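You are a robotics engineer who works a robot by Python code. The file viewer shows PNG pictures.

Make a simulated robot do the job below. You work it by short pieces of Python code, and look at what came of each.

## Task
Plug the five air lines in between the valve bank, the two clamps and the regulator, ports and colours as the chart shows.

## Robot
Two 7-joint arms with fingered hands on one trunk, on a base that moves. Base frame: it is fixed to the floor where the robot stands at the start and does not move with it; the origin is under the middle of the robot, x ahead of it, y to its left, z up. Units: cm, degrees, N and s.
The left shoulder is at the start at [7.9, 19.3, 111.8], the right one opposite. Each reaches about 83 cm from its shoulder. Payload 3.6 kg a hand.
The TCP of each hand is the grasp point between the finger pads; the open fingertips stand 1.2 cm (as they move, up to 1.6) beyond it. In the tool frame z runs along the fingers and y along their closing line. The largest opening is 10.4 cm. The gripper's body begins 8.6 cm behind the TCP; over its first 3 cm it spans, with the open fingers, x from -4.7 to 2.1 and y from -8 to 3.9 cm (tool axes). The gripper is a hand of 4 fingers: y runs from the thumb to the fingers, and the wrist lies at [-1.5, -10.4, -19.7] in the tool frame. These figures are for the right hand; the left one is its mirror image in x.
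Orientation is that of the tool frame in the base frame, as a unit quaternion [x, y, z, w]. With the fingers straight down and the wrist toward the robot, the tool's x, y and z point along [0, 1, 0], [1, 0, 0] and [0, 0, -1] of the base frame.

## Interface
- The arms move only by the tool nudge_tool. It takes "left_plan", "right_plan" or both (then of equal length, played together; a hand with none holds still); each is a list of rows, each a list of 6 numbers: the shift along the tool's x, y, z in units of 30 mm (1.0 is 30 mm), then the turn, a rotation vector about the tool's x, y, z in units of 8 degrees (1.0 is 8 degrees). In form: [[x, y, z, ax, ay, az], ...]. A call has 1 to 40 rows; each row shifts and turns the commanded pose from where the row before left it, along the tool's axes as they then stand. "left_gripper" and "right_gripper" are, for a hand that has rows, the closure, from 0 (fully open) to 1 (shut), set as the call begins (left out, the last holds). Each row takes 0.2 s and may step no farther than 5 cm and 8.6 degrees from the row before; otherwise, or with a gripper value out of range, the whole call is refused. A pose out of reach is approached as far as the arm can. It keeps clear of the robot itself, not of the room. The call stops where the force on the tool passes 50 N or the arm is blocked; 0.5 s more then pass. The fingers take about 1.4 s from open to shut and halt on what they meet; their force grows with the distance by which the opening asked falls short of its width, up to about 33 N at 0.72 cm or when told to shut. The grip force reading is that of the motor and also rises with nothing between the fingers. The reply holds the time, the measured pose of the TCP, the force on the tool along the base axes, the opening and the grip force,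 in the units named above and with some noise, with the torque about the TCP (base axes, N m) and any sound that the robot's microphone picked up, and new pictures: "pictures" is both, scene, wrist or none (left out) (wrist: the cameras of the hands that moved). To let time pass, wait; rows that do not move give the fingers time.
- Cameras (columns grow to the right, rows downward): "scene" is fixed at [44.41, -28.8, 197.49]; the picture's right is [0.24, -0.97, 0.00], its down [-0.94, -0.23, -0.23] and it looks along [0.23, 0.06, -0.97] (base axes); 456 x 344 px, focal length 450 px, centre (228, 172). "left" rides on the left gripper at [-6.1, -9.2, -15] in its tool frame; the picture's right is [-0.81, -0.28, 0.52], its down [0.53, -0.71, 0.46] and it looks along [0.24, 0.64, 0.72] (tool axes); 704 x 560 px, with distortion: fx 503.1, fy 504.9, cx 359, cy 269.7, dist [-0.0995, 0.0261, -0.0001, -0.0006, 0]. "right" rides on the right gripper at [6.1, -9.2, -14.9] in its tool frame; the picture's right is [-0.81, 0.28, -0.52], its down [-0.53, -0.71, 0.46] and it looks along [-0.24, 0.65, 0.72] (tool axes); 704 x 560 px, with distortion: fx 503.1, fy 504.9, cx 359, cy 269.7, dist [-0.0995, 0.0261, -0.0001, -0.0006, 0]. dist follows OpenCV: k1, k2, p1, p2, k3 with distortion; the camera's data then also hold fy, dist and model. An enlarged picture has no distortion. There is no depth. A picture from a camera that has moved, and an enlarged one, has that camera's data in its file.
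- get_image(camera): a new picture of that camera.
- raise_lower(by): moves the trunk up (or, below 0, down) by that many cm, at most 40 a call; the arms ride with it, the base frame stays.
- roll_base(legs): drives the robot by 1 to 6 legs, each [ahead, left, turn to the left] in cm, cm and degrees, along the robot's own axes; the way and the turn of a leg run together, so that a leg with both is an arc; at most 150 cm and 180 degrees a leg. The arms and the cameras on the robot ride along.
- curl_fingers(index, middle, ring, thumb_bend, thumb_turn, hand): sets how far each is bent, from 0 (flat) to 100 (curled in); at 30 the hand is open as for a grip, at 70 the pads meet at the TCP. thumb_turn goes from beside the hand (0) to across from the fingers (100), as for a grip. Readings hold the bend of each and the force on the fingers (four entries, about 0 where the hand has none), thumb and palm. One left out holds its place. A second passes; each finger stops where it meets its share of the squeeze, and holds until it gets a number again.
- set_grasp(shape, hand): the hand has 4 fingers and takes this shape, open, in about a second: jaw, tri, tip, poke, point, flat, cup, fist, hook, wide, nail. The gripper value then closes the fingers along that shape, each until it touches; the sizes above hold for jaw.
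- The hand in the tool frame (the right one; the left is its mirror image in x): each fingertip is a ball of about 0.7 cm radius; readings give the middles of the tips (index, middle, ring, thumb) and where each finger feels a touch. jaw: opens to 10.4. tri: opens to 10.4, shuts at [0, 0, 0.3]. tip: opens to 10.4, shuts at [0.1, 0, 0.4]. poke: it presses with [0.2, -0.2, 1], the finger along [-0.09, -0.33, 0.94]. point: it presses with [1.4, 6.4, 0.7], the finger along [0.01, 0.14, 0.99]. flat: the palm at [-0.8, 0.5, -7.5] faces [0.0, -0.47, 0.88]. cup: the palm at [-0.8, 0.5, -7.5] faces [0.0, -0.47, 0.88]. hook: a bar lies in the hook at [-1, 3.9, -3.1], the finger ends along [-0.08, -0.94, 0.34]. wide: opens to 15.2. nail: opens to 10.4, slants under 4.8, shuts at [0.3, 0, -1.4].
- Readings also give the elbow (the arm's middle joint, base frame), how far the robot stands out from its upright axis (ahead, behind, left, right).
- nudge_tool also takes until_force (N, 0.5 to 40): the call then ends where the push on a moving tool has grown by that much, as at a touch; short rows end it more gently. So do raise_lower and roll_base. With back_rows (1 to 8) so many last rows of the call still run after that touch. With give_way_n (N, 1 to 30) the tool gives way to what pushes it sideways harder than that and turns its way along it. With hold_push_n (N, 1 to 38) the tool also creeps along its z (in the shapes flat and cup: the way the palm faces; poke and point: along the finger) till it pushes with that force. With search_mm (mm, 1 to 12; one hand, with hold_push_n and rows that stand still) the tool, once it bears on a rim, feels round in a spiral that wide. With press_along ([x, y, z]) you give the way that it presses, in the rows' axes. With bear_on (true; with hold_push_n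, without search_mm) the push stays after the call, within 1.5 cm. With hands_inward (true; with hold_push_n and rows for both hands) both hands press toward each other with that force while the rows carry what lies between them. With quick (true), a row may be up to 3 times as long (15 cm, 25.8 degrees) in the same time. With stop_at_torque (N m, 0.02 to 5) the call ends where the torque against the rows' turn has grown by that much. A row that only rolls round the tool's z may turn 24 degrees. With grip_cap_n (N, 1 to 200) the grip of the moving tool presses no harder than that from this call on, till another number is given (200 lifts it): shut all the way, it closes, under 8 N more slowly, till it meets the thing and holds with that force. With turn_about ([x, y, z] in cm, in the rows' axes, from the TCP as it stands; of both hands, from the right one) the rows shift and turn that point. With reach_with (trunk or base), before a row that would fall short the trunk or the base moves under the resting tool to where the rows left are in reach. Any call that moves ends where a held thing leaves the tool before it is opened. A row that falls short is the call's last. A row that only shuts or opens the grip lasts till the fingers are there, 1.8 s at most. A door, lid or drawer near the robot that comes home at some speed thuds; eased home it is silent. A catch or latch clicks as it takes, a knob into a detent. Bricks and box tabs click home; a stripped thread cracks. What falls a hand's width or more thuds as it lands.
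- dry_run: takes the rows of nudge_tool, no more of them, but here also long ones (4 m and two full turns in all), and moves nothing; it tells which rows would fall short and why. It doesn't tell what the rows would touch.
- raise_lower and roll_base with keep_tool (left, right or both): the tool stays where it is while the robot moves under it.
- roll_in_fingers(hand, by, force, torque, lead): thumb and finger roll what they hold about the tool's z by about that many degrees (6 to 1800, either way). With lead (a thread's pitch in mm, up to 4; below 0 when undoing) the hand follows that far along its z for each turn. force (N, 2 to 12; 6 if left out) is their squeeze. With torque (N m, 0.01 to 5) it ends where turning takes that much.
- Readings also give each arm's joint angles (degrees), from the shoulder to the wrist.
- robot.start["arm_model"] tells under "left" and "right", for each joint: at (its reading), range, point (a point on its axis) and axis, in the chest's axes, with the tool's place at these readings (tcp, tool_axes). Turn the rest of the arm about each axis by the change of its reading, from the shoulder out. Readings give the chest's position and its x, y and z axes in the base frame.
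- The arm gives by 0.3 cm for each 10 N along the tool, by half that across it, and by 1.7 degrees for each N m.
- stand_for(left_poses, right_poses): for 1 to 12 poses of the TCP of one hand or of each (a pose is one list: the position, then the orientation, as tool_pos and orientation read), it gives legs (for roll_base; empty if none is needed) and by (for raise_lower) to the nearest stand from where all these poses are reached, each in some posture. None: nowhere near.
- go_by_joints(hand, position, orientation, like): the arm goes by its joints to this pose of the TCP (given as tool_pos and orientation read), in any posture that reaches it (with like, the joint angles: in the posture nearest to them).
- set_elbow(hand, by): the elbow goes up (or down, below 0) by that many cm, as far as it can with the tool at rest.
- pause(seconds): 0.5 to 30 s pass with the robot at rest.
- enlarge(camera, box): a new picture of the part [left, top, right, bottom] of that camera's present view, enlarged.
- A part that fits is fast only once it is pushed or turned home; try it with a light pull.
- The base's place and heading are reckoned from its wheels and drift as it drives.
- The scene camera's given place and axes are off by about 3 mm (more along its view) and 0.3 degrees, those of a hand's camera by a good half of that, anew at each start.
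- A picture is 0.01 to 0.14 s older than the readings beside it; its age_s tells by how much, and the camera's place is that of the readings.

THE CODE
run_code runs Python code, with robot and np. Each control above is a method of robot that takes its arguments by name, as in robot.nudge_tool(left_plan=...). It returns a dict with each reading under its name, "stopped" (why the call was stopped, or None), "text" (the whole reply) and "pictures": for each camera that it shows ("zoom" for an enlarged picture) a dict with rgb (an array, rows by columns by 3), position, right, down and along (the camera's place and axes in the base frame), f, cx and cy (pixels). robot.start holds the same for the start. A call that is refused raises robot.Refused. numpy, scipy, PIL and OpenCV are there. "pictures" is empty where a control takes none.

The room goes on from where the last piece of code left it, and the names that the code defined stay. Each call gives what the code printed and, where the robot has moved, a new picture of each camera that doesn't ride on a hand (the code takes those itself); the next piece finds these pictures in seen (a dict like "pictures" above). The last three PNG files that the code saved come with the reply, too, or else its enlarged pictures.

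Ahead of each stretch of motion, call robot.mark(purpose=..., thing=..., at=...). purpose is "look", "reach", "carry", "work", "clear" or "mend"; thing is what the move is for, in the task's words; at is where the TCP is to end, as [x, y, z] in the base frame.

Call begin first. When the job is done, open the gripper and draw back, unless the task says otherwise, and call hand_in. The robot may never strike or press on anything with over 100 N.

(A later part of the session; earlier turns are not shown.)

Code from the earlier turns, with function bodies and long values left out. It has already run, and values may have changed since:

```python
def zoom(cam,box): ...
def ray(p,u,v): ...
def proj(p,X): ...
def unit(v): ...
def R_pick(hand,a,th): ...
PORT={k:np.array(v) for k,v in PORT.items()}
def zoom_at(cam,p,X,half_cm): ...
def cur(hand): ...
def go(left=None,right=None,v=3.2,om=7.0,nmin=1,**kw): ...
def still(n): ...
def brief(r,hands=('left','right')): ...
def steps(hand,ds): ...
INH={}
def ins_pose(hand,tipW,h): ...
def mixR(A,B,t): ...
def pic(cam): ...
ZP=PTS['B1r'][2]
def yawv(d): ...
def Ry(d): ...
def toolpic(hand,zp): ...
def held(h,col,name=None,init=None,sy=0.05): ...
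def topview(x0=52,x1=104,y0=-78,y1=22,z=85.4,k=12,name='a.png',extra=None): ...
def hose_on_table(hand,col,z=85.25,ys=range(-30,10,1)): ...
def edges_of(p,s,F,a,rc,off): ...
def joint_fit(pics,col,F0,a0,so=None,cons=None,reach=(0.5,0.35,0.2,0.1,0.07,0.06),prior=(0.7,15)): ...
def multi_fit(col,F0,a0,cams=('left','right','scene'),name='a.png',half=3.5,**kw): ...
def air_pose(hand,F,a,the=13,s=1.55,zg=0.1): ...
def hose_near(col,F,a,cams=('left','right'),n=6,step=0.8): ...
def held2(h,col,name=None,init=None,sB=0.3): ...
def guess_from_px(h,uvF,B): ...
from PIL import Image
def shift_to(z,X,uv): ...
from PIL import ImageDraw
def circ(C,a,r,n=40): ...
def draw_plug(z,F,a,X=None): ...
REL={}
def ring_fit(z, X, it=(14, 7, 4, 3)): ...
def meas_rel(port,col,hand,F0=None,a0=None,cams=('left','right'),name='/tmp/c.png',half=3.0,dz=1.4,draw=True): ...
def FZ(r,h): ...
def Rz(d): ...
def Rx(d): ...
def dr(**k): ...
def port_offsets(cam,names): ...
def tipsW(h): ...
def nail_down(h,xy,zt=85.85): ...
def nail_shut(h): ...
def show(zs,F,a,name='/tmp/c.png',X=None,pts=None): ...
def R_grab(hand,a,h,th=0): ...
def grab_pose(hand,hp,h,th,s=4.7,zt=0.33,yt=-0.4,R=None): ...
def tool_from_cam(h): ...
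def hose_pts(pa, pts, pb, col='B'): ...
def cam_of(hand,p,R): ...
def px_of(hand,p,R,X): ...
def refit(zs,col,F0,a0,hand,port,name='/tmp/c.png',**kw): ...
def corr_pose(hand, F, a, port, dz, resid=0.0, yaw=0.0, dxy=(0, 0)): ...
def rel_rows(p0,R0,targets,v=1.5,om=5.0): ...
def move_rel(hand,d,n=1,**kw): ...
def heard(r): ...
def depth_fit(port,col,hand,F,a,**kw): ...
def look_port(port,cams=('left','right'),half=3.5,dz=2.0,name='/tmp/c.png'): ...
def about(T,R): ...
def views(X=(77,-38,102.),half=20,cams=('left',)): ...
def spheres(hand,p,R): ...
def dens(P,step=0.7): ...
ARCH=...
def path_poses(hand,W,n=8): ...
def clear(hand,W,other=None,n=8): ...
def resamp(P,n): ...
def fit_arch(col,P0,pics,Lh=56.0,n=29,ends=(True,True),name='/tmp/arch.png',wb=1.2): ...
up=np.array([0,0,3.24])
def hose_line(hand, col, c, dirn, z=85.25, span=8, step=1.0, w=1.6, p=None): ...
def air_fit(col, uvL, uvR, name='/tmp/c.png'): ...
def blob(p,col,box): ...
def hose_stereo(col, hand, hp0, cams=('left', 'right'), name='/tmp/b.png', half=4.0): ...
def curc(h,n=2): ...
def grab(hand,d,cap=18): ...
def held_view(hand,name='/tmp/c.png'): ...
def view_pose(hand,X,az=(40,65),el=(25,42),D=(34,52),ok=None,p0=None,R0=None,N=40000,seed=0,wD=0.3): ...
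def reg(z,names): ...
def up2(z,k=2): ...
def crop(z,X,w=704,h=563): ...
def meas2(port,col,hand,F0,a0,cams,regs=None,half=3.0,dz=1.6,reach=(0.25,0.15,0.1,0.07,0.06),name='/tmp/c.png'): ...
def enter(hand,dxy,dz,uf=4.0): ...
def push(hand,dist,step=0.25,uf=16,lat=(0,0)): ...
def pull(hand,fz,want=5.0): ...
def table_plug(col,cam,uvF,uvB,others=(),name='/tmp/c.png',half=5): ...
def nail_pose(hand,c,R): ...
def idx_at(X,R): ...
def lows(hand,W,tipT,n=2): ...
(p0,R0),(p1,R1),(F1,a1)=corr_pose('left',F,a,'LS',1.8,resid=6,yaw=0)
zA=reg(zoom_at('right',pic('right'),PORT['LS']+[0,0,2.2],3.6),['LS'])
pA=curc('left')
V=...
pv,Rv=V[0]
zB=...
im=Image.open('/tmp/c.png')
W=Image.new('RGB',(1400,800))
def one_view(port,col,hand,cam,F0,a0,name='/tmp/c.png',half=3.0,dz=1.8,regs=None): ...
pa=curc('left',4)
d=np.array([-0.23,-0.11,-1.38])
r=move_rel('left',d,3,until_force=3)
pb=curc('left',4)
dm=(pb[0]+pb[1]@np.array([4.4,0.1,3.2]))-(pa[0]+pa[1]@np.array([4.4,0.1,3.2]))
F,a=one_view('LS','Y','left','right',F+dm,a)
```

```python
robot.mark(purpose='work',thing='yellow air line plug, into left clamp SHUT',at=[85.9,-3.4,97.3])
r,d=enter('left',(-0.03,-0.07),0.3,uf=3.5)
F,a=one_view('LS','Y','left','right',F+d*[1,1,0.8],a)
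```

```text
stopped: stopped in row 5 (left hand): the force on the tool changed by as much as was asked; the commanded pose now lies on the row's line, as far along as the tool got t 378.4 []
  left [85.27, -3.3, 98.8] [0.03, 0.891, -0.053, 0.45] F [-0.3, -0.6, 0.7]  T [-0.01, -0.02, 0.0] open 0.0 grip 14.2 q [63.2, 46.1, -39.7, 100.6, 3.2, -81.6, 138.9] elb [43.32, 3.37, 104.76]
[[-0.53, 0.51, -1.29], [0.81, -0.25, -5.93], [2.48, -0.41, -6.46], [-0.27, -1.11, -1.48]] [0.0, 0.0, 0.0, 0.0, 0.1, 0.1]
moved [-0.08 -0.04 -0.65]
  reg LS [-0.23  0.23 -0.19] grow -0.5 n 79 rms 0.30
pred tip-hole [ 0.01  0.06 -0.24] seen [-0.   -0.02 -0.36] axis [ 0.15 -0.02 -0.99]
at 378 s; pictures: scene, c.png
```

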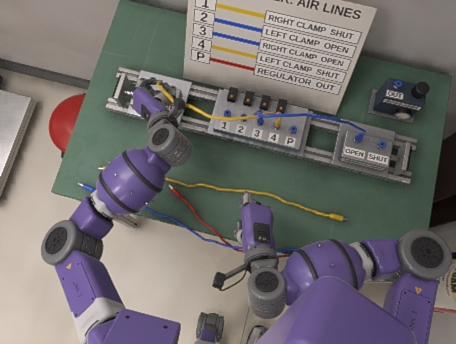

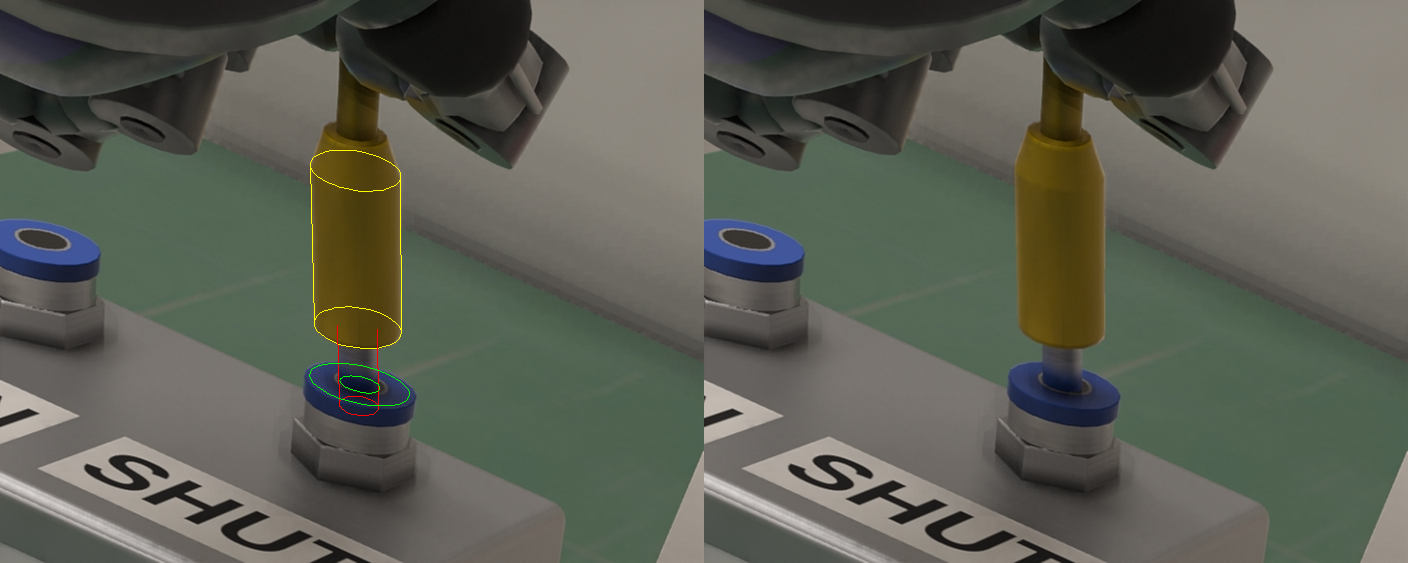

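```python
r=push('left',0.75,uf=10,lat=(0.65,-0.13))
F,a=one_view('LS','Y','left','right',PORT['LS']+[0,0,0.7],unit(np.array([0.02,0,-1.])),dz=2.4,half=3.4)
```

```text
stopped: None t 379.6 []
  left [85.92, -3.49, 98.24] [0.03, 0.89, -0.053, 0.451] F [0.0, 0.8, 6.0] [0.07, 0.38, 5.79] T [-0.03, 0.06, -0.01] open 0.0 grip 19.9 q [63.6, 44.8, -40.0, 98.6, 2.2, -80.5, 138.8] elb [43.55, 2.86, 104.22]
[[-0.49, 0.38, -1.31], [0.81, -0.25, -5.93], [2.55, -0.33, -6.61], [-0.16, -1.15, -1.46]] [0.0, 0.1, 0.0, 0.0, 0.1, 0.0]
  reg LS [-0.23  0.25 -0.17] grow -0.5 n 86 rms 0.42
pred tip-hole [ 0.03  0.   -0.7 ] seen [ 0.01 -0.01 -0.75] axis [ 0.04  0.01 -1.  ]
at 380 s; pictures: scene, c.png
```

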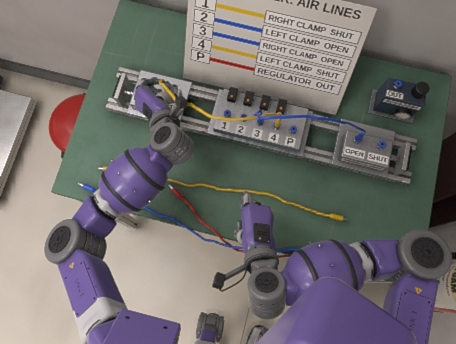

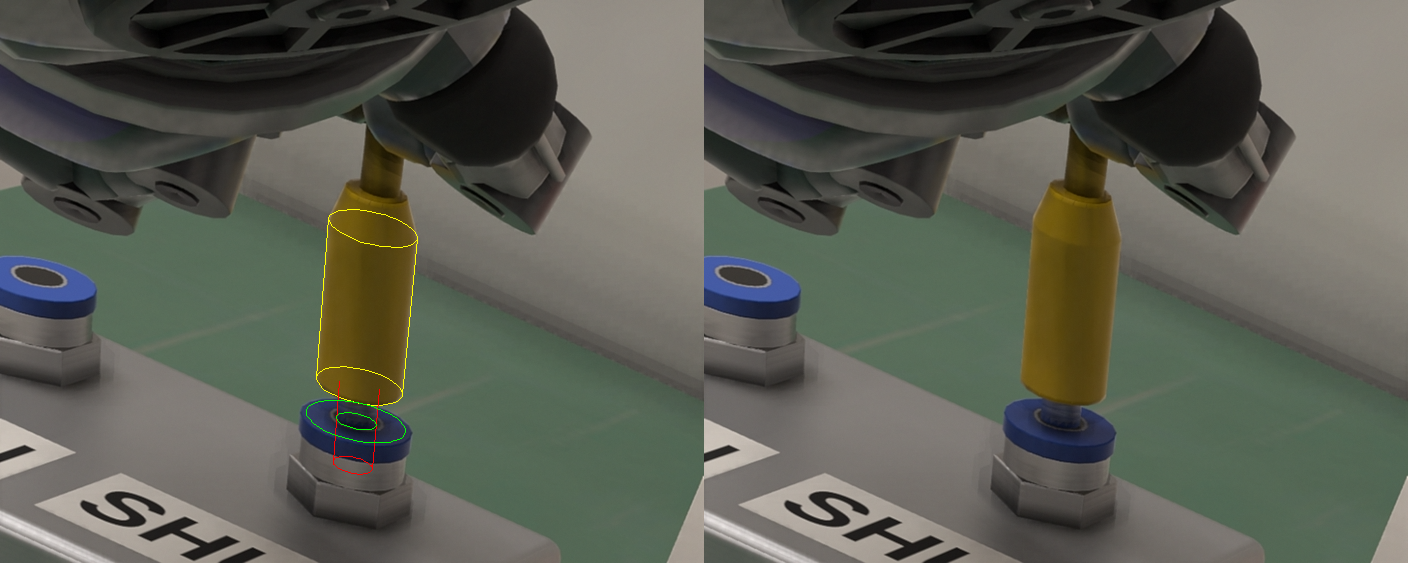

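```python
for k,dd in enumerate([0.6,0.45,0.45,0.4]):
    r=push('left',dd,step=0.22,uf=10,lat=(0.06,0))
    if heard(r) or FZ(r,'left')[2]>17.5 or r['stopped']: break
    if k>0 and FZ(r,'left')[2]<5: break
zs=look_port('LS',cams=('right',),half=3.5,dz=2.4)
```

```text
stopped: None t 380.9 []
  left [85.93, -3.53, 97.87] [0.03, 0.889, -0.052, 0.453] F [0.5, -1.3, 11.0] [-0.1, -0.08, 10.53] T [-0.01, 0.09, -0.03] open 0.0 grip 20.4 q [63.1, 44.8, -39.9, 98.3, 1.8, -79.9, 139.1] elb [43.26, 2.86, 104.29]
[[-0.51, 0.43, -1.41], [0.81, -0.25, -5.93], [2.55, -0.33, -6.61], [-0.16, -1.15, -1.46]] [0.1, 0.1, 0.1, 0.1, 0.0, 0.0]
stopped: None t 381.9 ['heard: snap']
  left [85.99, -3.53, 97.49] [0.03, 0.889, -0.052, 0.453] F [1.1, 1.0, 11.3] [0.51, -0.13, 11.31] T [-0.01, 0.1, -0.02] open 0.0 grip 19.9 q [62.8, 44.5, -40.0, 97.9, 1.4, -79.4, 139.4] elb [43.38, 3.03, 104.24]
[[-0.4, 0.38, -1.44], [0.81, -0.25, -5.93], [2.55, -0.33, -6.61], [-0.23, -1.09, -1.64]] [0.0, 0.0, 0.1, 0.0, 0.0, 0.0]
at 382 s; pictures: scene, c.png
```

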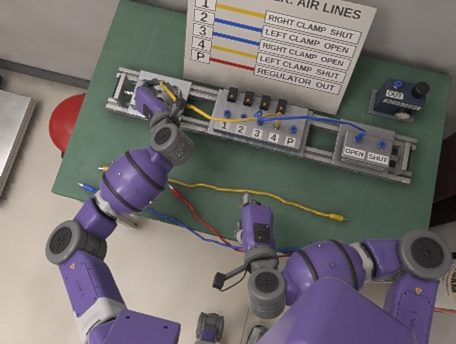

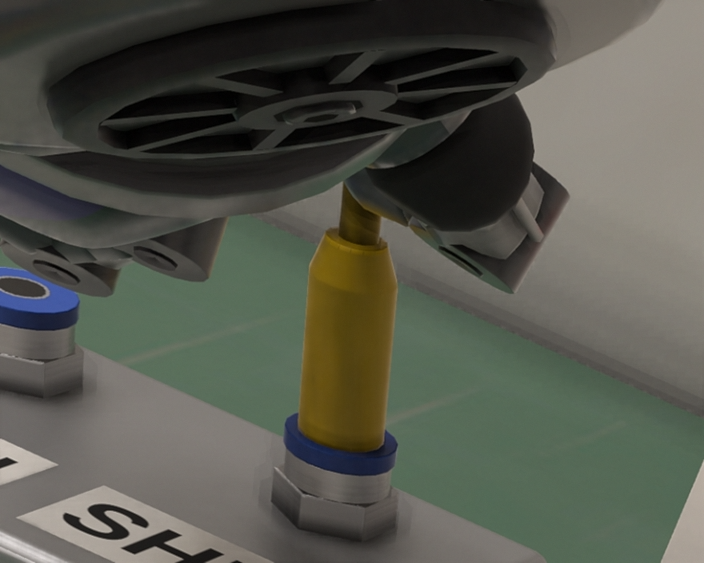

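```python
robot.mark(purpose='work',thing='yellow air line plug in left clamp SHUT, light pull to check',at=[86,-3.5,98.0])
r=pull('left',11.3); zs=look_port('LS',cams=('right',),half=3.5,dz=2.4)
if r['left_mean force'][2]<-2.5:
    pl,Rl=cur('left')
    L=[(pl+[-4,0.6,0.6],Rl),(pl+[-15,5,1.5],Rl)]
    robot.mark(purpose='clear',thing='yellow air line at left clamp SHUT',at=list(map(float,L[-1][0])))
    if dr(left=L):
        r=robot.nudge_tool(left_plan=still(1),left_gripper=0.78)
        r=go(left=L,v=1.5,until_force=3); r=robot.pause(seconds=1.0)
        views(X=(78,-22,104.),half=30,cams=('right',))
```

```text
stopped: None t 383.3 []
  left [86.03, -3.4, 98.06] [0.03, 0.891, -0.053, 0.45] F [-0.7, -0.4, -4.4] [-1.0, -0.22, -3.73] T [-0.03, -0.03, 0.0] open 0.0 grip 20.0 q [63.3, 44.5, -39.5, 98.2, 2.1, -80.2, 138.4] elb [43.55, 2.43, 104.47]
DRY: every row is in reach
stopped: None t 391.8 []
  left [71.09, 1.5, 99.77] [0.029, 0.89, -0.053, 0.451] F [-0.5, -0.3, -0.5]  T [0.01, -0.01, 0.01] open 2.38 grip 0.0 q [36.4, 75.8, -27.7, 130.0, 10.4, -81.5, 157.2] elb [31.29, 12.34, 112.98]
   left err [ 0.06 -0.1   0.21] 0.19 rows 14
at 393 s; pictures: scene, c.png, d_S.png, d_right.png
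```

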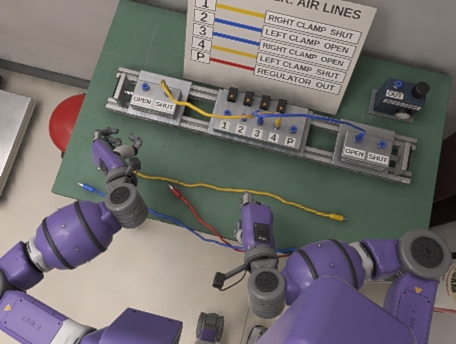

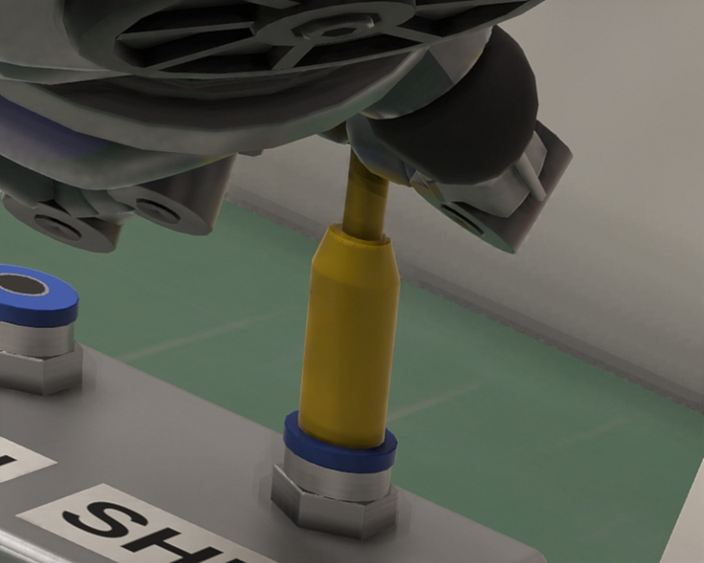

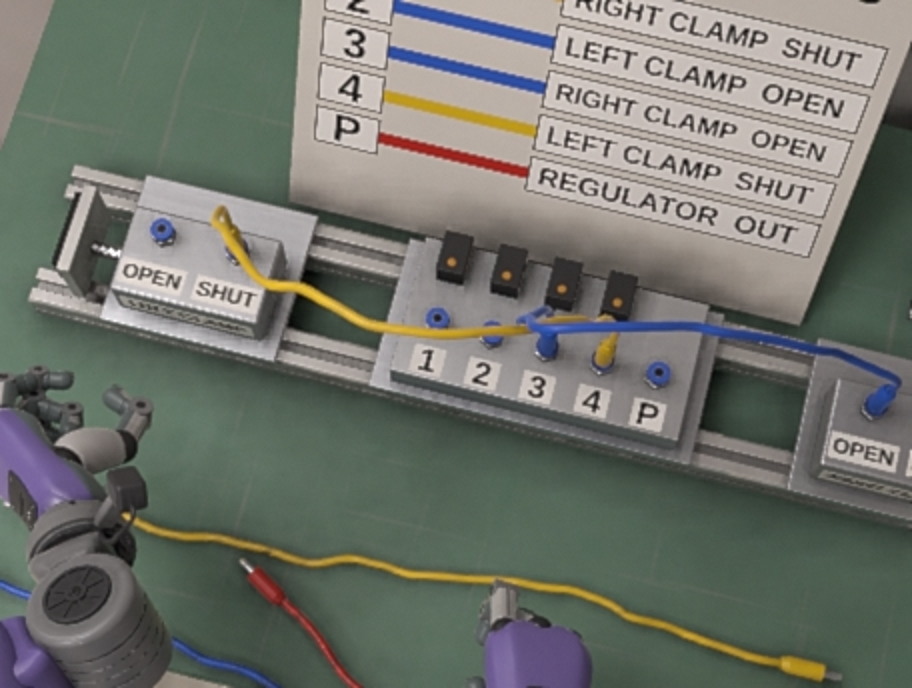

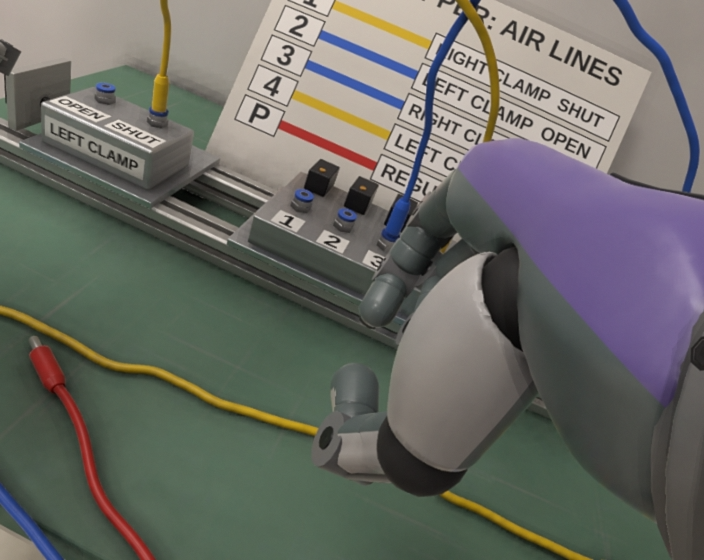

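```python
pR=pic('right'); z3=zoom_at('right',pR,PORT['3']+[0,0,1.2],2.6); zl=zoom_at('right',pR,PORT['LS']+[0,0,1.2],2.6)
W=Image.new('RGB',(1408,563)); W.paste(Image.fromarray(z3['rgb']),(0,0)); W.paste(Image.fromarray(zl['rgb']),(704,0)); W.save('/tmp/c.png')
pS=pic('scene'); zS=zoom_at('scene',pS,np.array([80,-27,105.]),32); pL=pic('left')
g=[PORT['3']+up]+list(ARCH['B1'][6:-6:4])+[PORT['RO']+up]
P=fit_arch('B',g,[zS,pR]); ARCH['B1']=dens(np.vstack([PORT['3'],P,PORT['RO']])); print(P[1:22:2])
g=[PORT['4']+up,(83,-31.8,102),(80,-28,110),(77.5,-21,114),(77,-13,116),(79,-6,112),(83,-3.5,104),PORT['LS']+up]
P=fit_arch('Y',g,[zS,pR,pL],name='/tmp/arch2.png'); ARCH['Y2']=dens(np.vstack([PORT['4'],P,PORT['LS']])); print(P[::2])
```

```text
[[ 83.45 -27.47  97.87]
 [ 82.4  -26.76 101.62]
 [ 80.59 -26.15 105.1 ]
 [ 78.78 -25.81 108.61]
 [ 77.23 -26.65 112.15]
 [ 76.39 -28.97 115.2 ]
 [ 76.72 -32.54 116.75]
 [ 77.69 -36.3  116.17]
 [ 78.9  -39.31 113.89]
 [ 80.22 -41.51 110.81]
 [ 81.53 -43.78 107.81]]
[[ 83.53 -31.84  95.91]
 [ 83.9  -31.68  99.91]
 [ 83.38 -31.28 103.81]
 [ 81.67 -30.05 107.18]
 [ 79.45 -28.02 109.82]
 [ 76.99 -25.4  111.58]
 [ 75.27 -22.02 112.75]
 [ 74.65 -18.14 113.28]
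 [ 75.14 -14.21 113.04]
 [ 76.31 -10.58 111.92]
 [ 78.2   -7.65 110.01]
 [ 80.53  -5.62 107.5 ]
 [ 82.83  -4.33 104.51]
 [ 84.61  -3.52 101.04]
 [ 85.2   -3.53  97.11]]
at 393 s; pictures: c.png, arch.png, arch2.png
```

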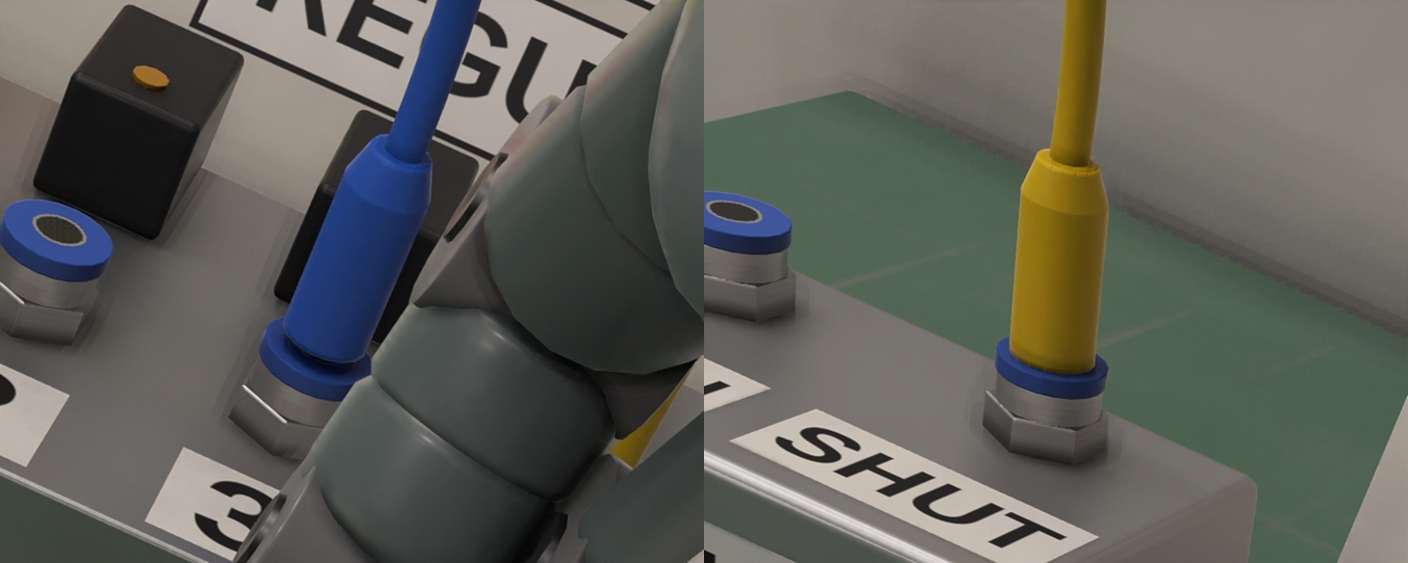

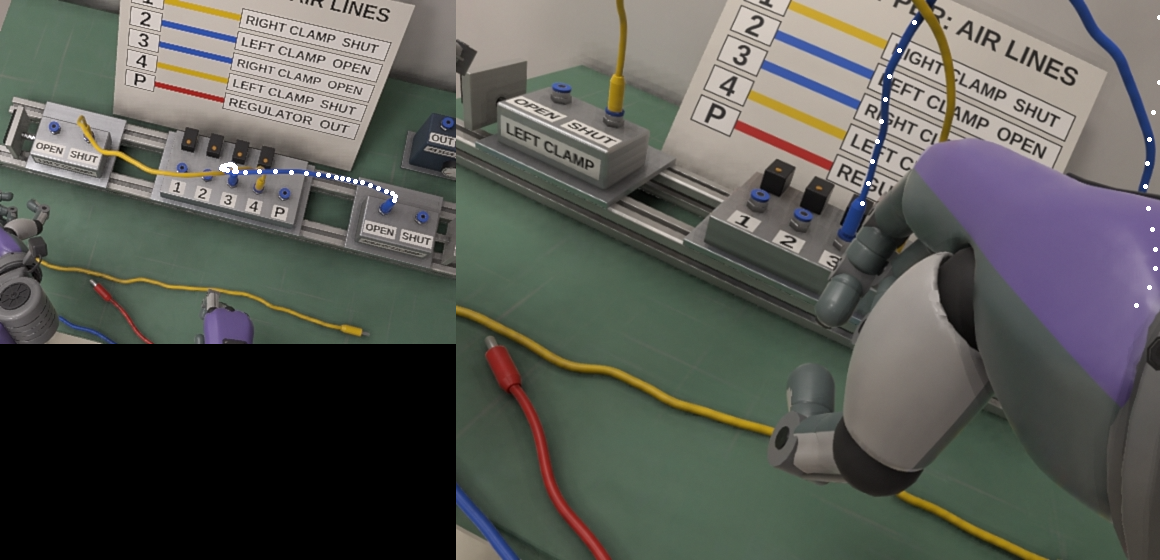

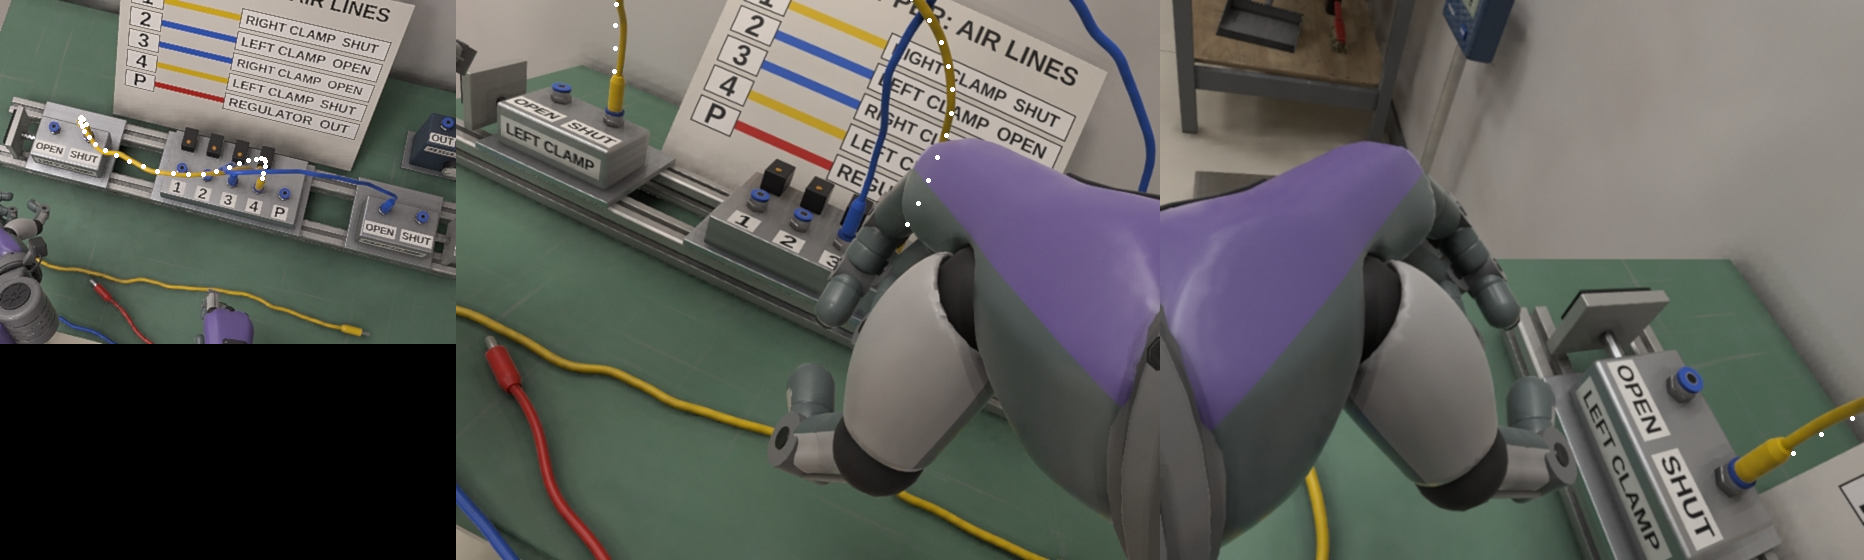

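```python
topview()
pS=pic('scene'); uv=lambda x,y: tuple(proj(pS,np.array([x,y,ZP])))
F,a,zs=table_plug('B','scene',uv(59.75,12.5),uv(59.1,9.3),half=7)
print(hose_line('scene','B',(58.7,6,0),yawv(80),span=3,z=85.35,p=zs[0],w=1.2))
```

```text
plug [59.72 12.5  85.53] [ 0.24  0.97 -0.  ] yaw 76
[[ 0.   57.57  6.2   0.12]
 [ 1.   57.7   7.19  0.04]
 [ 2.   57.88  8.18  0.04]
 [ 3.   58.13  9.15  0.2 ]]
at 393 s; pictures: a.png, c.png
```

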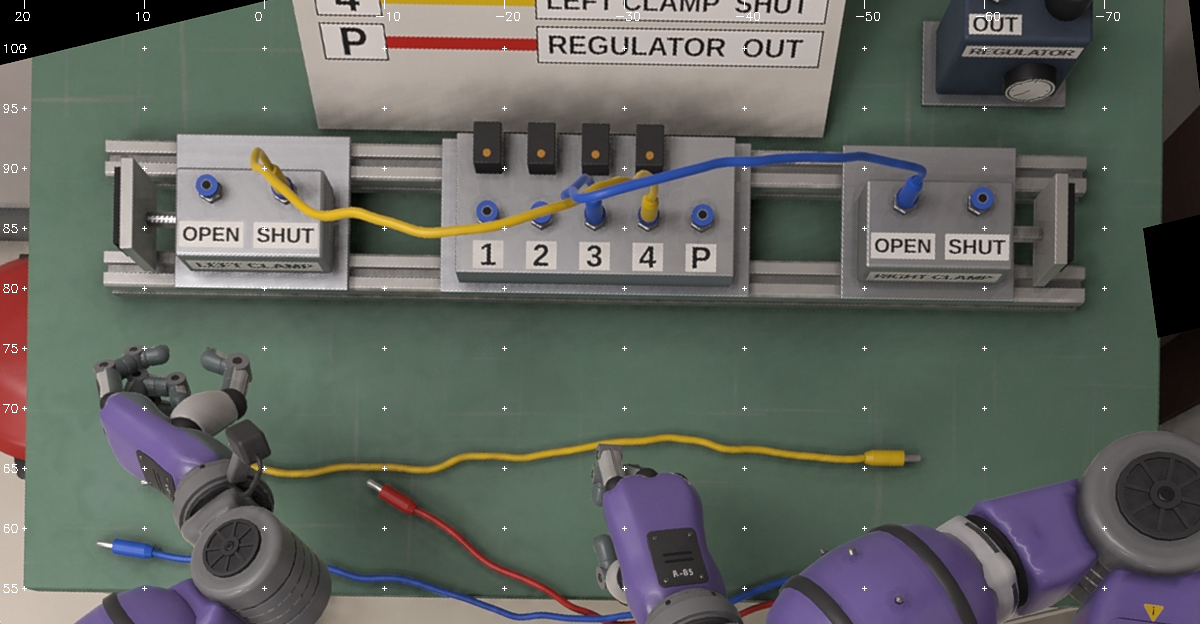

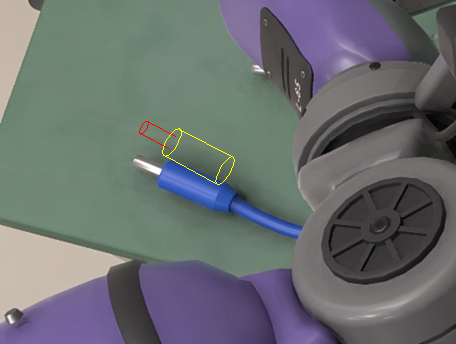

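```python
F,a,zs=table_plug('B','scene',uv(58.45,12.65),uv(58.0,9.4),half=7)
hl=hose_line('scene','B',(57.6,6.8,0),yawv(80),span=3,z=85.35,p=zs[0],w=1.2); print(hl)
Pn=F-4.75*a; Pn[2]=85.7
Rp=R_pick('left',yawv(79),6); hov=nail_pose('left',Pn+[0.1,0,3.6],Rp)
pl,Rl=cur('left')
L=[(np.array([63,6,95.]),mixR(Rl,Rp,0.7)),(hov,Rp)]
robot.mark(purpose='reach',thing='second blue air line, hose just behind its left plug',at=list(map(float,nail_pose('left',Pn,Rp))))
if dr(left=L+[(nail_pose('left',Pn,Rp),Rp)]):
    r=go(left=L,left_gripper=0.82)
    pL=pic('left'); Image.fromarray(pL['rgb']).save('/tmp/d_L.png')
    print(hose_line('left','B',Pn,yawv(79),span=5,z=85.35,p=pL,w=1.2)); T=tipsW('left'); print(T[0],T[3])
    z=zoom_at('left',pL,Pn+1.0*a,2.5); im=Image.fromarray(z['rgb']); dd=ImageDraw.Draw(im)
    dd.line([tuple(proj(z,x)) for x in circ(F-3.24*a,a,0.44)],fill=(255,255,0)); im.save('/tmp/d_z.png')
```

```text
plug [58.35 12.36 85.53] [ 0.15  0.99 -0.  ] yaw 81
[[ 0.   57.36  6.84  0.62]
 [ 1.   57.51  7.83  0.6 ]
 [ 2.   57.75  8.8   0.62]
 [ 3.   57.97  9.78  1.24]]
DRY: every row is in reach
stopped: None t 397.1 []
  left [57.85, 8.24, 87.94] [0.772, 0.633, 0.041, -0.037] F [-0.8, -0.8, -0.5]  T [0.02, -0.01, 0.01] open 1.81 grip 0.0 q [12.1, 114.8, -40.4, 115.9, -17.5, -9.0, 113.5] elb [31.39, 11.62, 131.9]
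   left err [ 0.04  0.18 -0.05] 0.53 rows 19
[[-5.   57.35  2.62  0.72]
 [-4.   57.43  3.63  0.72]
 [-3.   57.5   4.63  0.72]
 [-2.   57.52  5.65  0.7 ]
 [-1.   57.59  6.65  0.72]
 [ 0.   57.77  7.64  0.7 ]
 [ 1.   58.06  8.6   0.7 ]
 [ 4.   59.11 11.45  0.72]]
[59.54  7.51 89.18] [56.14  8.25 89.42]
at 397 s; pictures: scene, c.png, d_L.png, d_z.png
```

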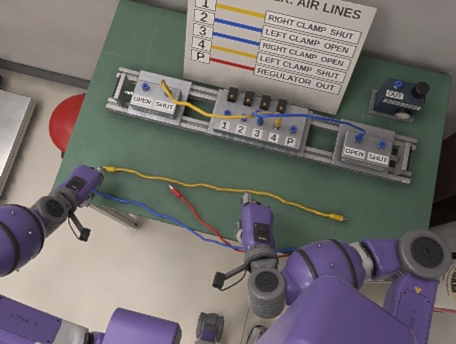

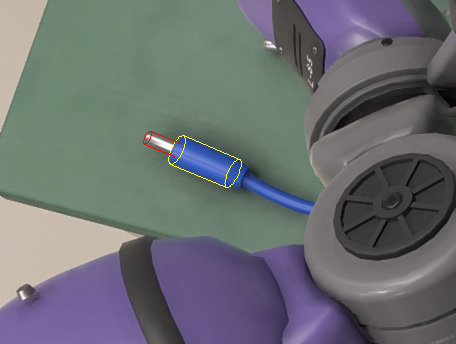

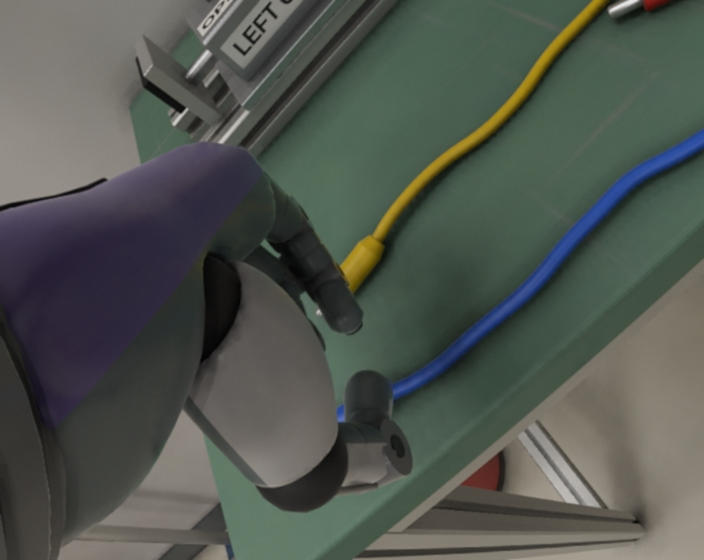

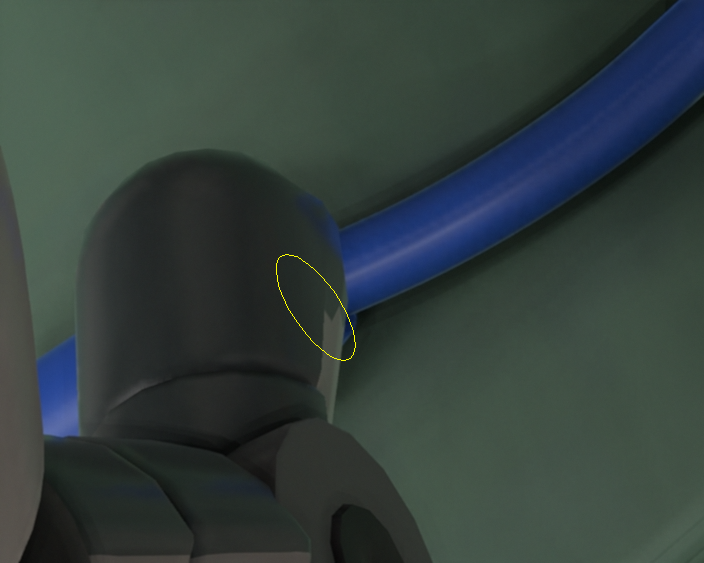

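```python
r=nail_down('left',(57.92,7.55),zt=85.7)
T=tipsW('left')
if min(T[0][2],T[3][2])<85.95:
    r=nail_shut('left')
    robot.mark(purpose='carry',thing='second blue air line, left plug to left clamp OPEN',at=[86,2,102])
    r=robot.nudge_tool(left_plan=steps('left',[np.array([0,0,0.8])]*2+[np.array([0.2,-0.1,1.2])]*2),grip_cap_n=20); brief(r,('left',)); print(r['left_fingertips'],r['left_finger forces'])
z=zoom('left',[120,230,520,550])
INH['left']=(np.array([4.3,-0.1,-0.3]),unit(np.array([1,0.08,0.15])))
pi_,Ri=ins_pose('left',PORT['LO']+[-0.3,0,2.6],28); print(pi_,Ri[:,2])
pl,Rl=cur('left')
L=[(np.array([62,5,95.5]),mixR(Rl,Ri,0.25)),(np.array([74,2.5,100.5]),mixR(Rl,Ri,0.7)),(np.array([81.5,2.6,102]),mixR(Rl,Ri,0.95)),(pi_,Ri)]
lows('left',L,np.array([5.7,0,-0.3])); clear('left',L); dr(left=L)
```

```text
stopped: stopped in row 7 (left hand): the force on the tool changed by as much as was asked; the commanded pose now lies on the row's line, as far along as the tool got t 399.9 []
  left [58.0, 7.96, 84.46] [0.771, 0.634, 0.042, -0.037] F [0.3, 0.9, 1.9]  T [-0.01, -0.01, -0.01] open 1.79 grip 0.1 q [1.8, 109.4, -33.0, 112.5, -20.1, -12.1, 113.4] elb [32.65, 12.08, 128.77]
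  left index [59.51  7.21 85.8 ] thumb [56.28  7.96 85.94] touch [array([59.07,  7.02, 85.07])]
stopped: None t 402.1 []
  left [58.06, 7.84, 84.5] [0.771, 0.634, 0.042, -0.037] F [-0.8, 1.3, 2.2] [0.24, 0.89, 2.62] T [0.0, -0.05, 0.03] open 0.01 grip 4.7 q [2.2, 109.5, -33.3, 112.6, -20.1, -12.0, 113.5] elb [32.57, 12.43, 128.79]
  left index [58.4   7.11 85.64] thumb [56.85  7.62 85.85] touch [array([58.69,  6.85, 85.01])]
[[-0.52, 0.47, -1.21], [0.91, -0.4, -5.61], [2.47, -0.55, -6.28], [-0.3, -1.15, -1.39]]
stopped: None t 403.4 []
  left [58.18, 7.8, 88.32] [0.772, 0.633, 0.041, -0.037] F [0.0, 0.2, -0.1]  T [0.02, 0.02, -0.01] open 0.01 grip 8.8 q [9.1, 115.7, -37.8, 116.4, -18.1, -10.0, 115.4] elb [32.06, 11.16, 132.73]
[[-0.37, 0.38, -1.41], [0.8, -0.21, -5.95], [2.56, -0.4, -6.68], [-0.1, -1.07, -1.37]] [0.0, 0.0, 0.0, 0.1, 0.0, 0.0]
[ 86.04   2.21 102.07] [ 0.87 -0.47 -0.15]
[60.09  6.4  91.91] tip [60.41 12.1  91.84] low thumbtip [58.3   6.4  90.84] cam [ 48.69   1.97 107.06]
[62.   5.  95.5] tip [61.61 10.58 94.36] low thumbtip [60.24  4.72 94.31] cam [ 49.9    1.83 110.42]
[68.    3.75 98.  ] tip [66.67  8.4  94.97] low thumbtip [66.42  2.95 96.75] cam [ 54.34   2.37 111.81]
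[ 74.    2.5 100.5] tip [72.29  5.48 95.94] low middle [74.98  3.83 98.99] cam [ 58.68   2.01 112.5 ]
[ 77.75   2.55 101.25] tip [76.11  4.39 96.1 ] low ringD [75.04  6.36 99.37] cam [ 61.57   2.1  112.06]
[ 81.5   2.6 102. ] tip [80.13  3.23 96.5 ] low ringK [79.32  8.27 99.16] cam [ 64.58   1.85 111.59]
[ 83.77   2.41 102.04] tip [82.47  2.8  96.49] low ringK [81.47  7.94 98.95] cam [ 66.71   1.56 111.38]
[ 86.04   2.21 102.07] tip [84.82  2.36 96.5 ] low ringM [80.17  8.11 98.73] cam [ 68.86   1.26 111.18]
CLEAR left {'B1': (24.2, 'thMCP', 4.0, [80.0, -26.0, 107.0]), 'Y2': (2.7, 'thIP', 4.0, [84.0, -4.0, 103.0]), 'right': (23.9, 'wrist', 4.0, [60.0, -27.0, 102.0])}
DRY: left hand would fall short: row 14, 15, 16, 17, 18, 19, 20 (row 14: joint 7 at its end (1 is at the shoulder); short by 1.6 cm and 6.0 degrees; another posture of the arm reaches the last pose; with reach_with the robot looks for a place from which the rows are in reach)
at 404 s; pictures: scene, 1144_zoom.png
```

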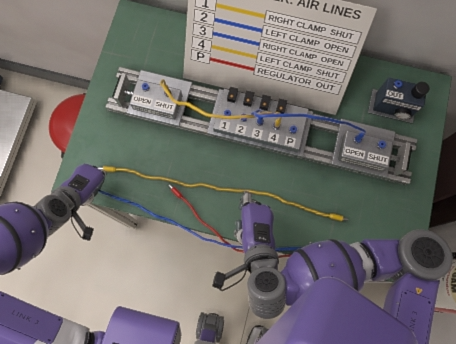

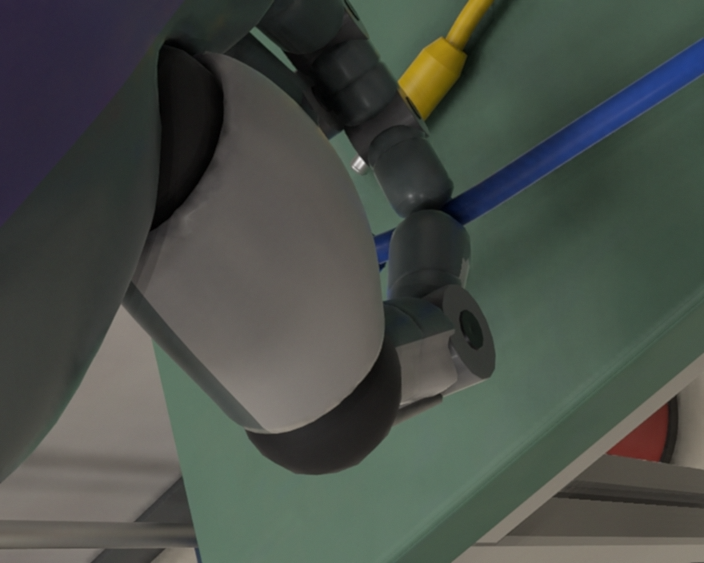

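```python
for f1,f2,f3 in [(0.1,0.35,0.8),(0.0,0.2,0.75),(0.15,0.5,0.9)]:
    L=[(np.array([64,4,95.]),mixR(Rl,Ri,f1)),(np.array([73,1,100.]),mixR(Rl,Ri,f2)),(np.array([80,2.4,102]),mixR(Rl,Ri,f3)),(pi_,Ri)]
    print(f1,f2,f3); dr(left=L,v=2.4,om=6)
am=robot.start['arm_model']['left']; print(am['range'])
```

```text
0.1 0.35 0.8
DRY: every row is in reach
0.0 0.2 0.75
DRY: every row is in reach
0.15 0.5 0.9
DRY: every row is in reach
[[-66.0, 170.0], [-23.0, 147.0], [-147.0, 147.0], [2.0, 144.0], [-164.0, 164.0], [-115.0, 115.0], [-172.0, 172.0]]
at 404 s; pictures: scene
```

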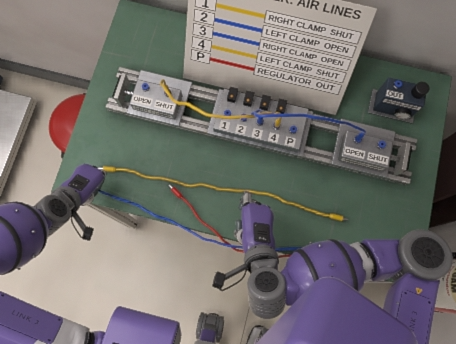

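```python
f1,f2,f3=0.12,0.42,0.85
L=[(np.array([64,4,94.]),mixR(Rl,Ri,f1)),(np.array([73,1.5,99.5]),mixR(Rl,Ri,f2)),(np.array([80.5,2.6,101.8]),mixR(Rl,Ri,f3)),(pi_,Ri)]
if dr(left=L,v=2.2,om=6):
    r=go(left=L,v=2.2,om=6); print(r['left_fingertips'])
    r=robot.pause(seconds=1.0)
    pR=pic('right'); Image.fromarray(pR['rgb']).save('/tmp/d_R.png'); topview()
    zs=look_port('LO',cams=('right','scene','left'),half=5,dz=3.5)
```

```text
DRY: every row is in reach
stopped: None t 409.6 []
  left [86.17, 2.3, 102.13] [0.156, 0.742, -0.189, 0.625] F [-0.1, 0.1, -0.2]  T [0.03, 0.02, -0.01] open 0.01 grip 9.1 q [38.3, 32.4, 6.1, 92.9, 20.6, -30.3, 99.0] elb [36.11, -0.71, 96.65]
   left err [0.13 0.09 0.06] 0.38 rows 24
[[-0.37, 0.38, -1.41], [0.8, -0.21, -5.95], [2.56, -0.4, -6.68], [-0.1, -1.07, -1.37]]
at 411 s; pictures: scene, d_R.png, a.png, c.png
```

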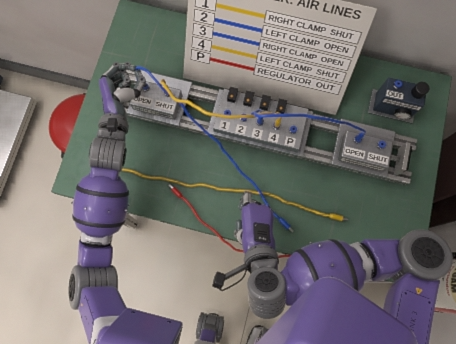

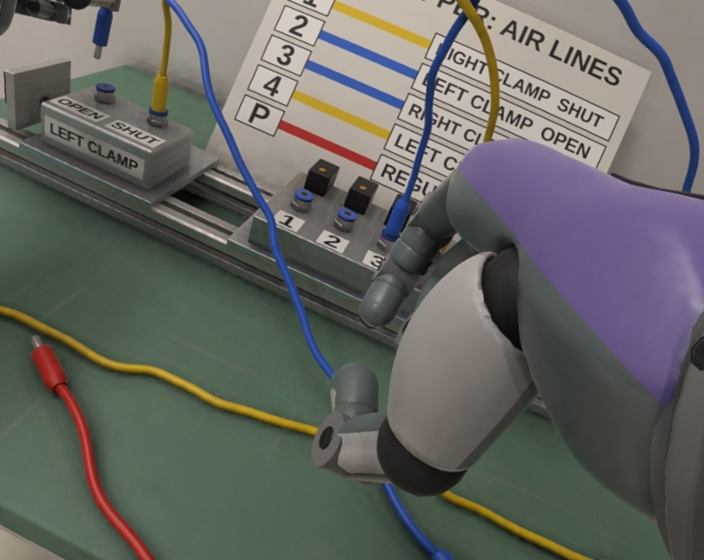

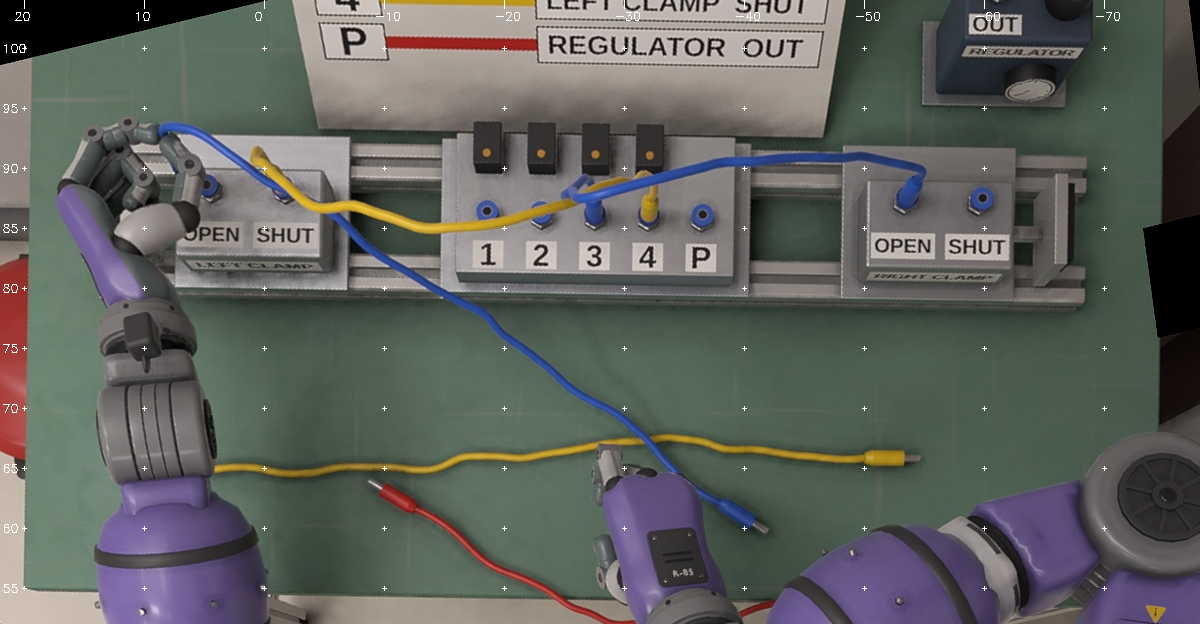

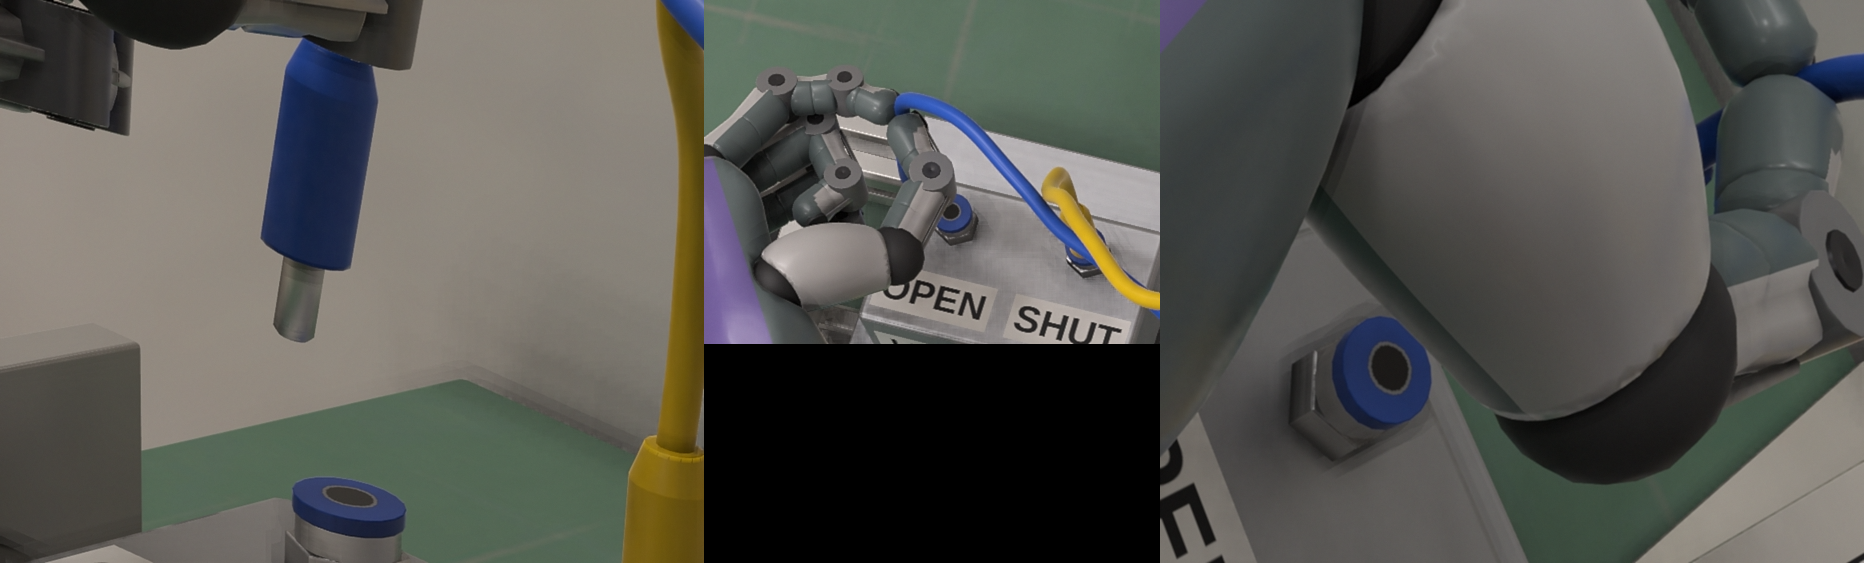

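```python
zr=reg(zoom_at('right',pic('right'),PORT['LO']+[0,0,3.2],4.6),['LO']); zsn=up2(zs[1],2); zsn['position']=np.array(zsn['position'])+[0.18,-0.17,0.06]
zsn=reg(zsn,['LO'])
p,R=curc('left'); pin=p+R@np.array([-0.25,-0.35,-0.85]); print('pinch',pin,proj(zr,pin),proj(zsn,pin))
z0=reg(zs[0],['LO']); o,d=ray(z0,305,256)
for t in np.arange(52,57,0.5):
    q=o+t*d; print(t,q,'len %.2f'%np.linalg.norm(q-pin),R.T@(q-p),proj(zsn,q))
Image.fromarray(zsn['rgb']).save('/tmp/d_S.png')
```

```text
reg LO [-0.07  0.1   0.01] grow -0.3 n 90 rms 0.25
  reg LO [0.01 0.07 0.02] grow -0.3 n 44 rms 0.46
pinch [ 85.24   2.35 102.57] [360.14 -87.7 ] [405.35 231.45]
  reg LO [-0.08  0.11  0.01] grow -0.3 n 90 rms 0.31
52.0 [84.49  2.57 97.82] len 4.82 [ 4.56 -0.11 -0.91] [430.52 370.78]
52.5 [84.87  2.86 97.66] len 4.95 [ 4.65  0.33 -0.7 ] [423.53 353.89]
53.0 [85.25  3.15 97.51] len 5.13 [ 4.74  0.78 -0.48] [416.57 337.08]
53.5 [85.63  3.43 97.35] len 5.34 [ 4.82  1.22 -0.27] [409.65 320.35]
54.0 [86.01  3.72 97.2 ] len 5.60 [ 4.91  1.66 -0.05] [402.76 303.7 ]
54.5 [86.39  4.01 97.05] len 5.88 [5.   2.1  0.17] [395.9  287.12]
55.0 [86.77  4.3  96.89] len 6.19 [5.08 2.55 0.38] [389.07 270.63]
55.5 [87.15  4.58 96.74] len 6.53 [5.17 2.99 0.6 ] [382.28 254.2 ]
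56.0 [87.53  4.87 96.58] len 6.89 [5.26 3.43 0.82] [375.51 237.85]
56.5 [87.91  5.16 96.43] len 7.26 [5.35 3.87 1.03] [368.78 221.58]
at 411 s; pictures: d_S.png
```

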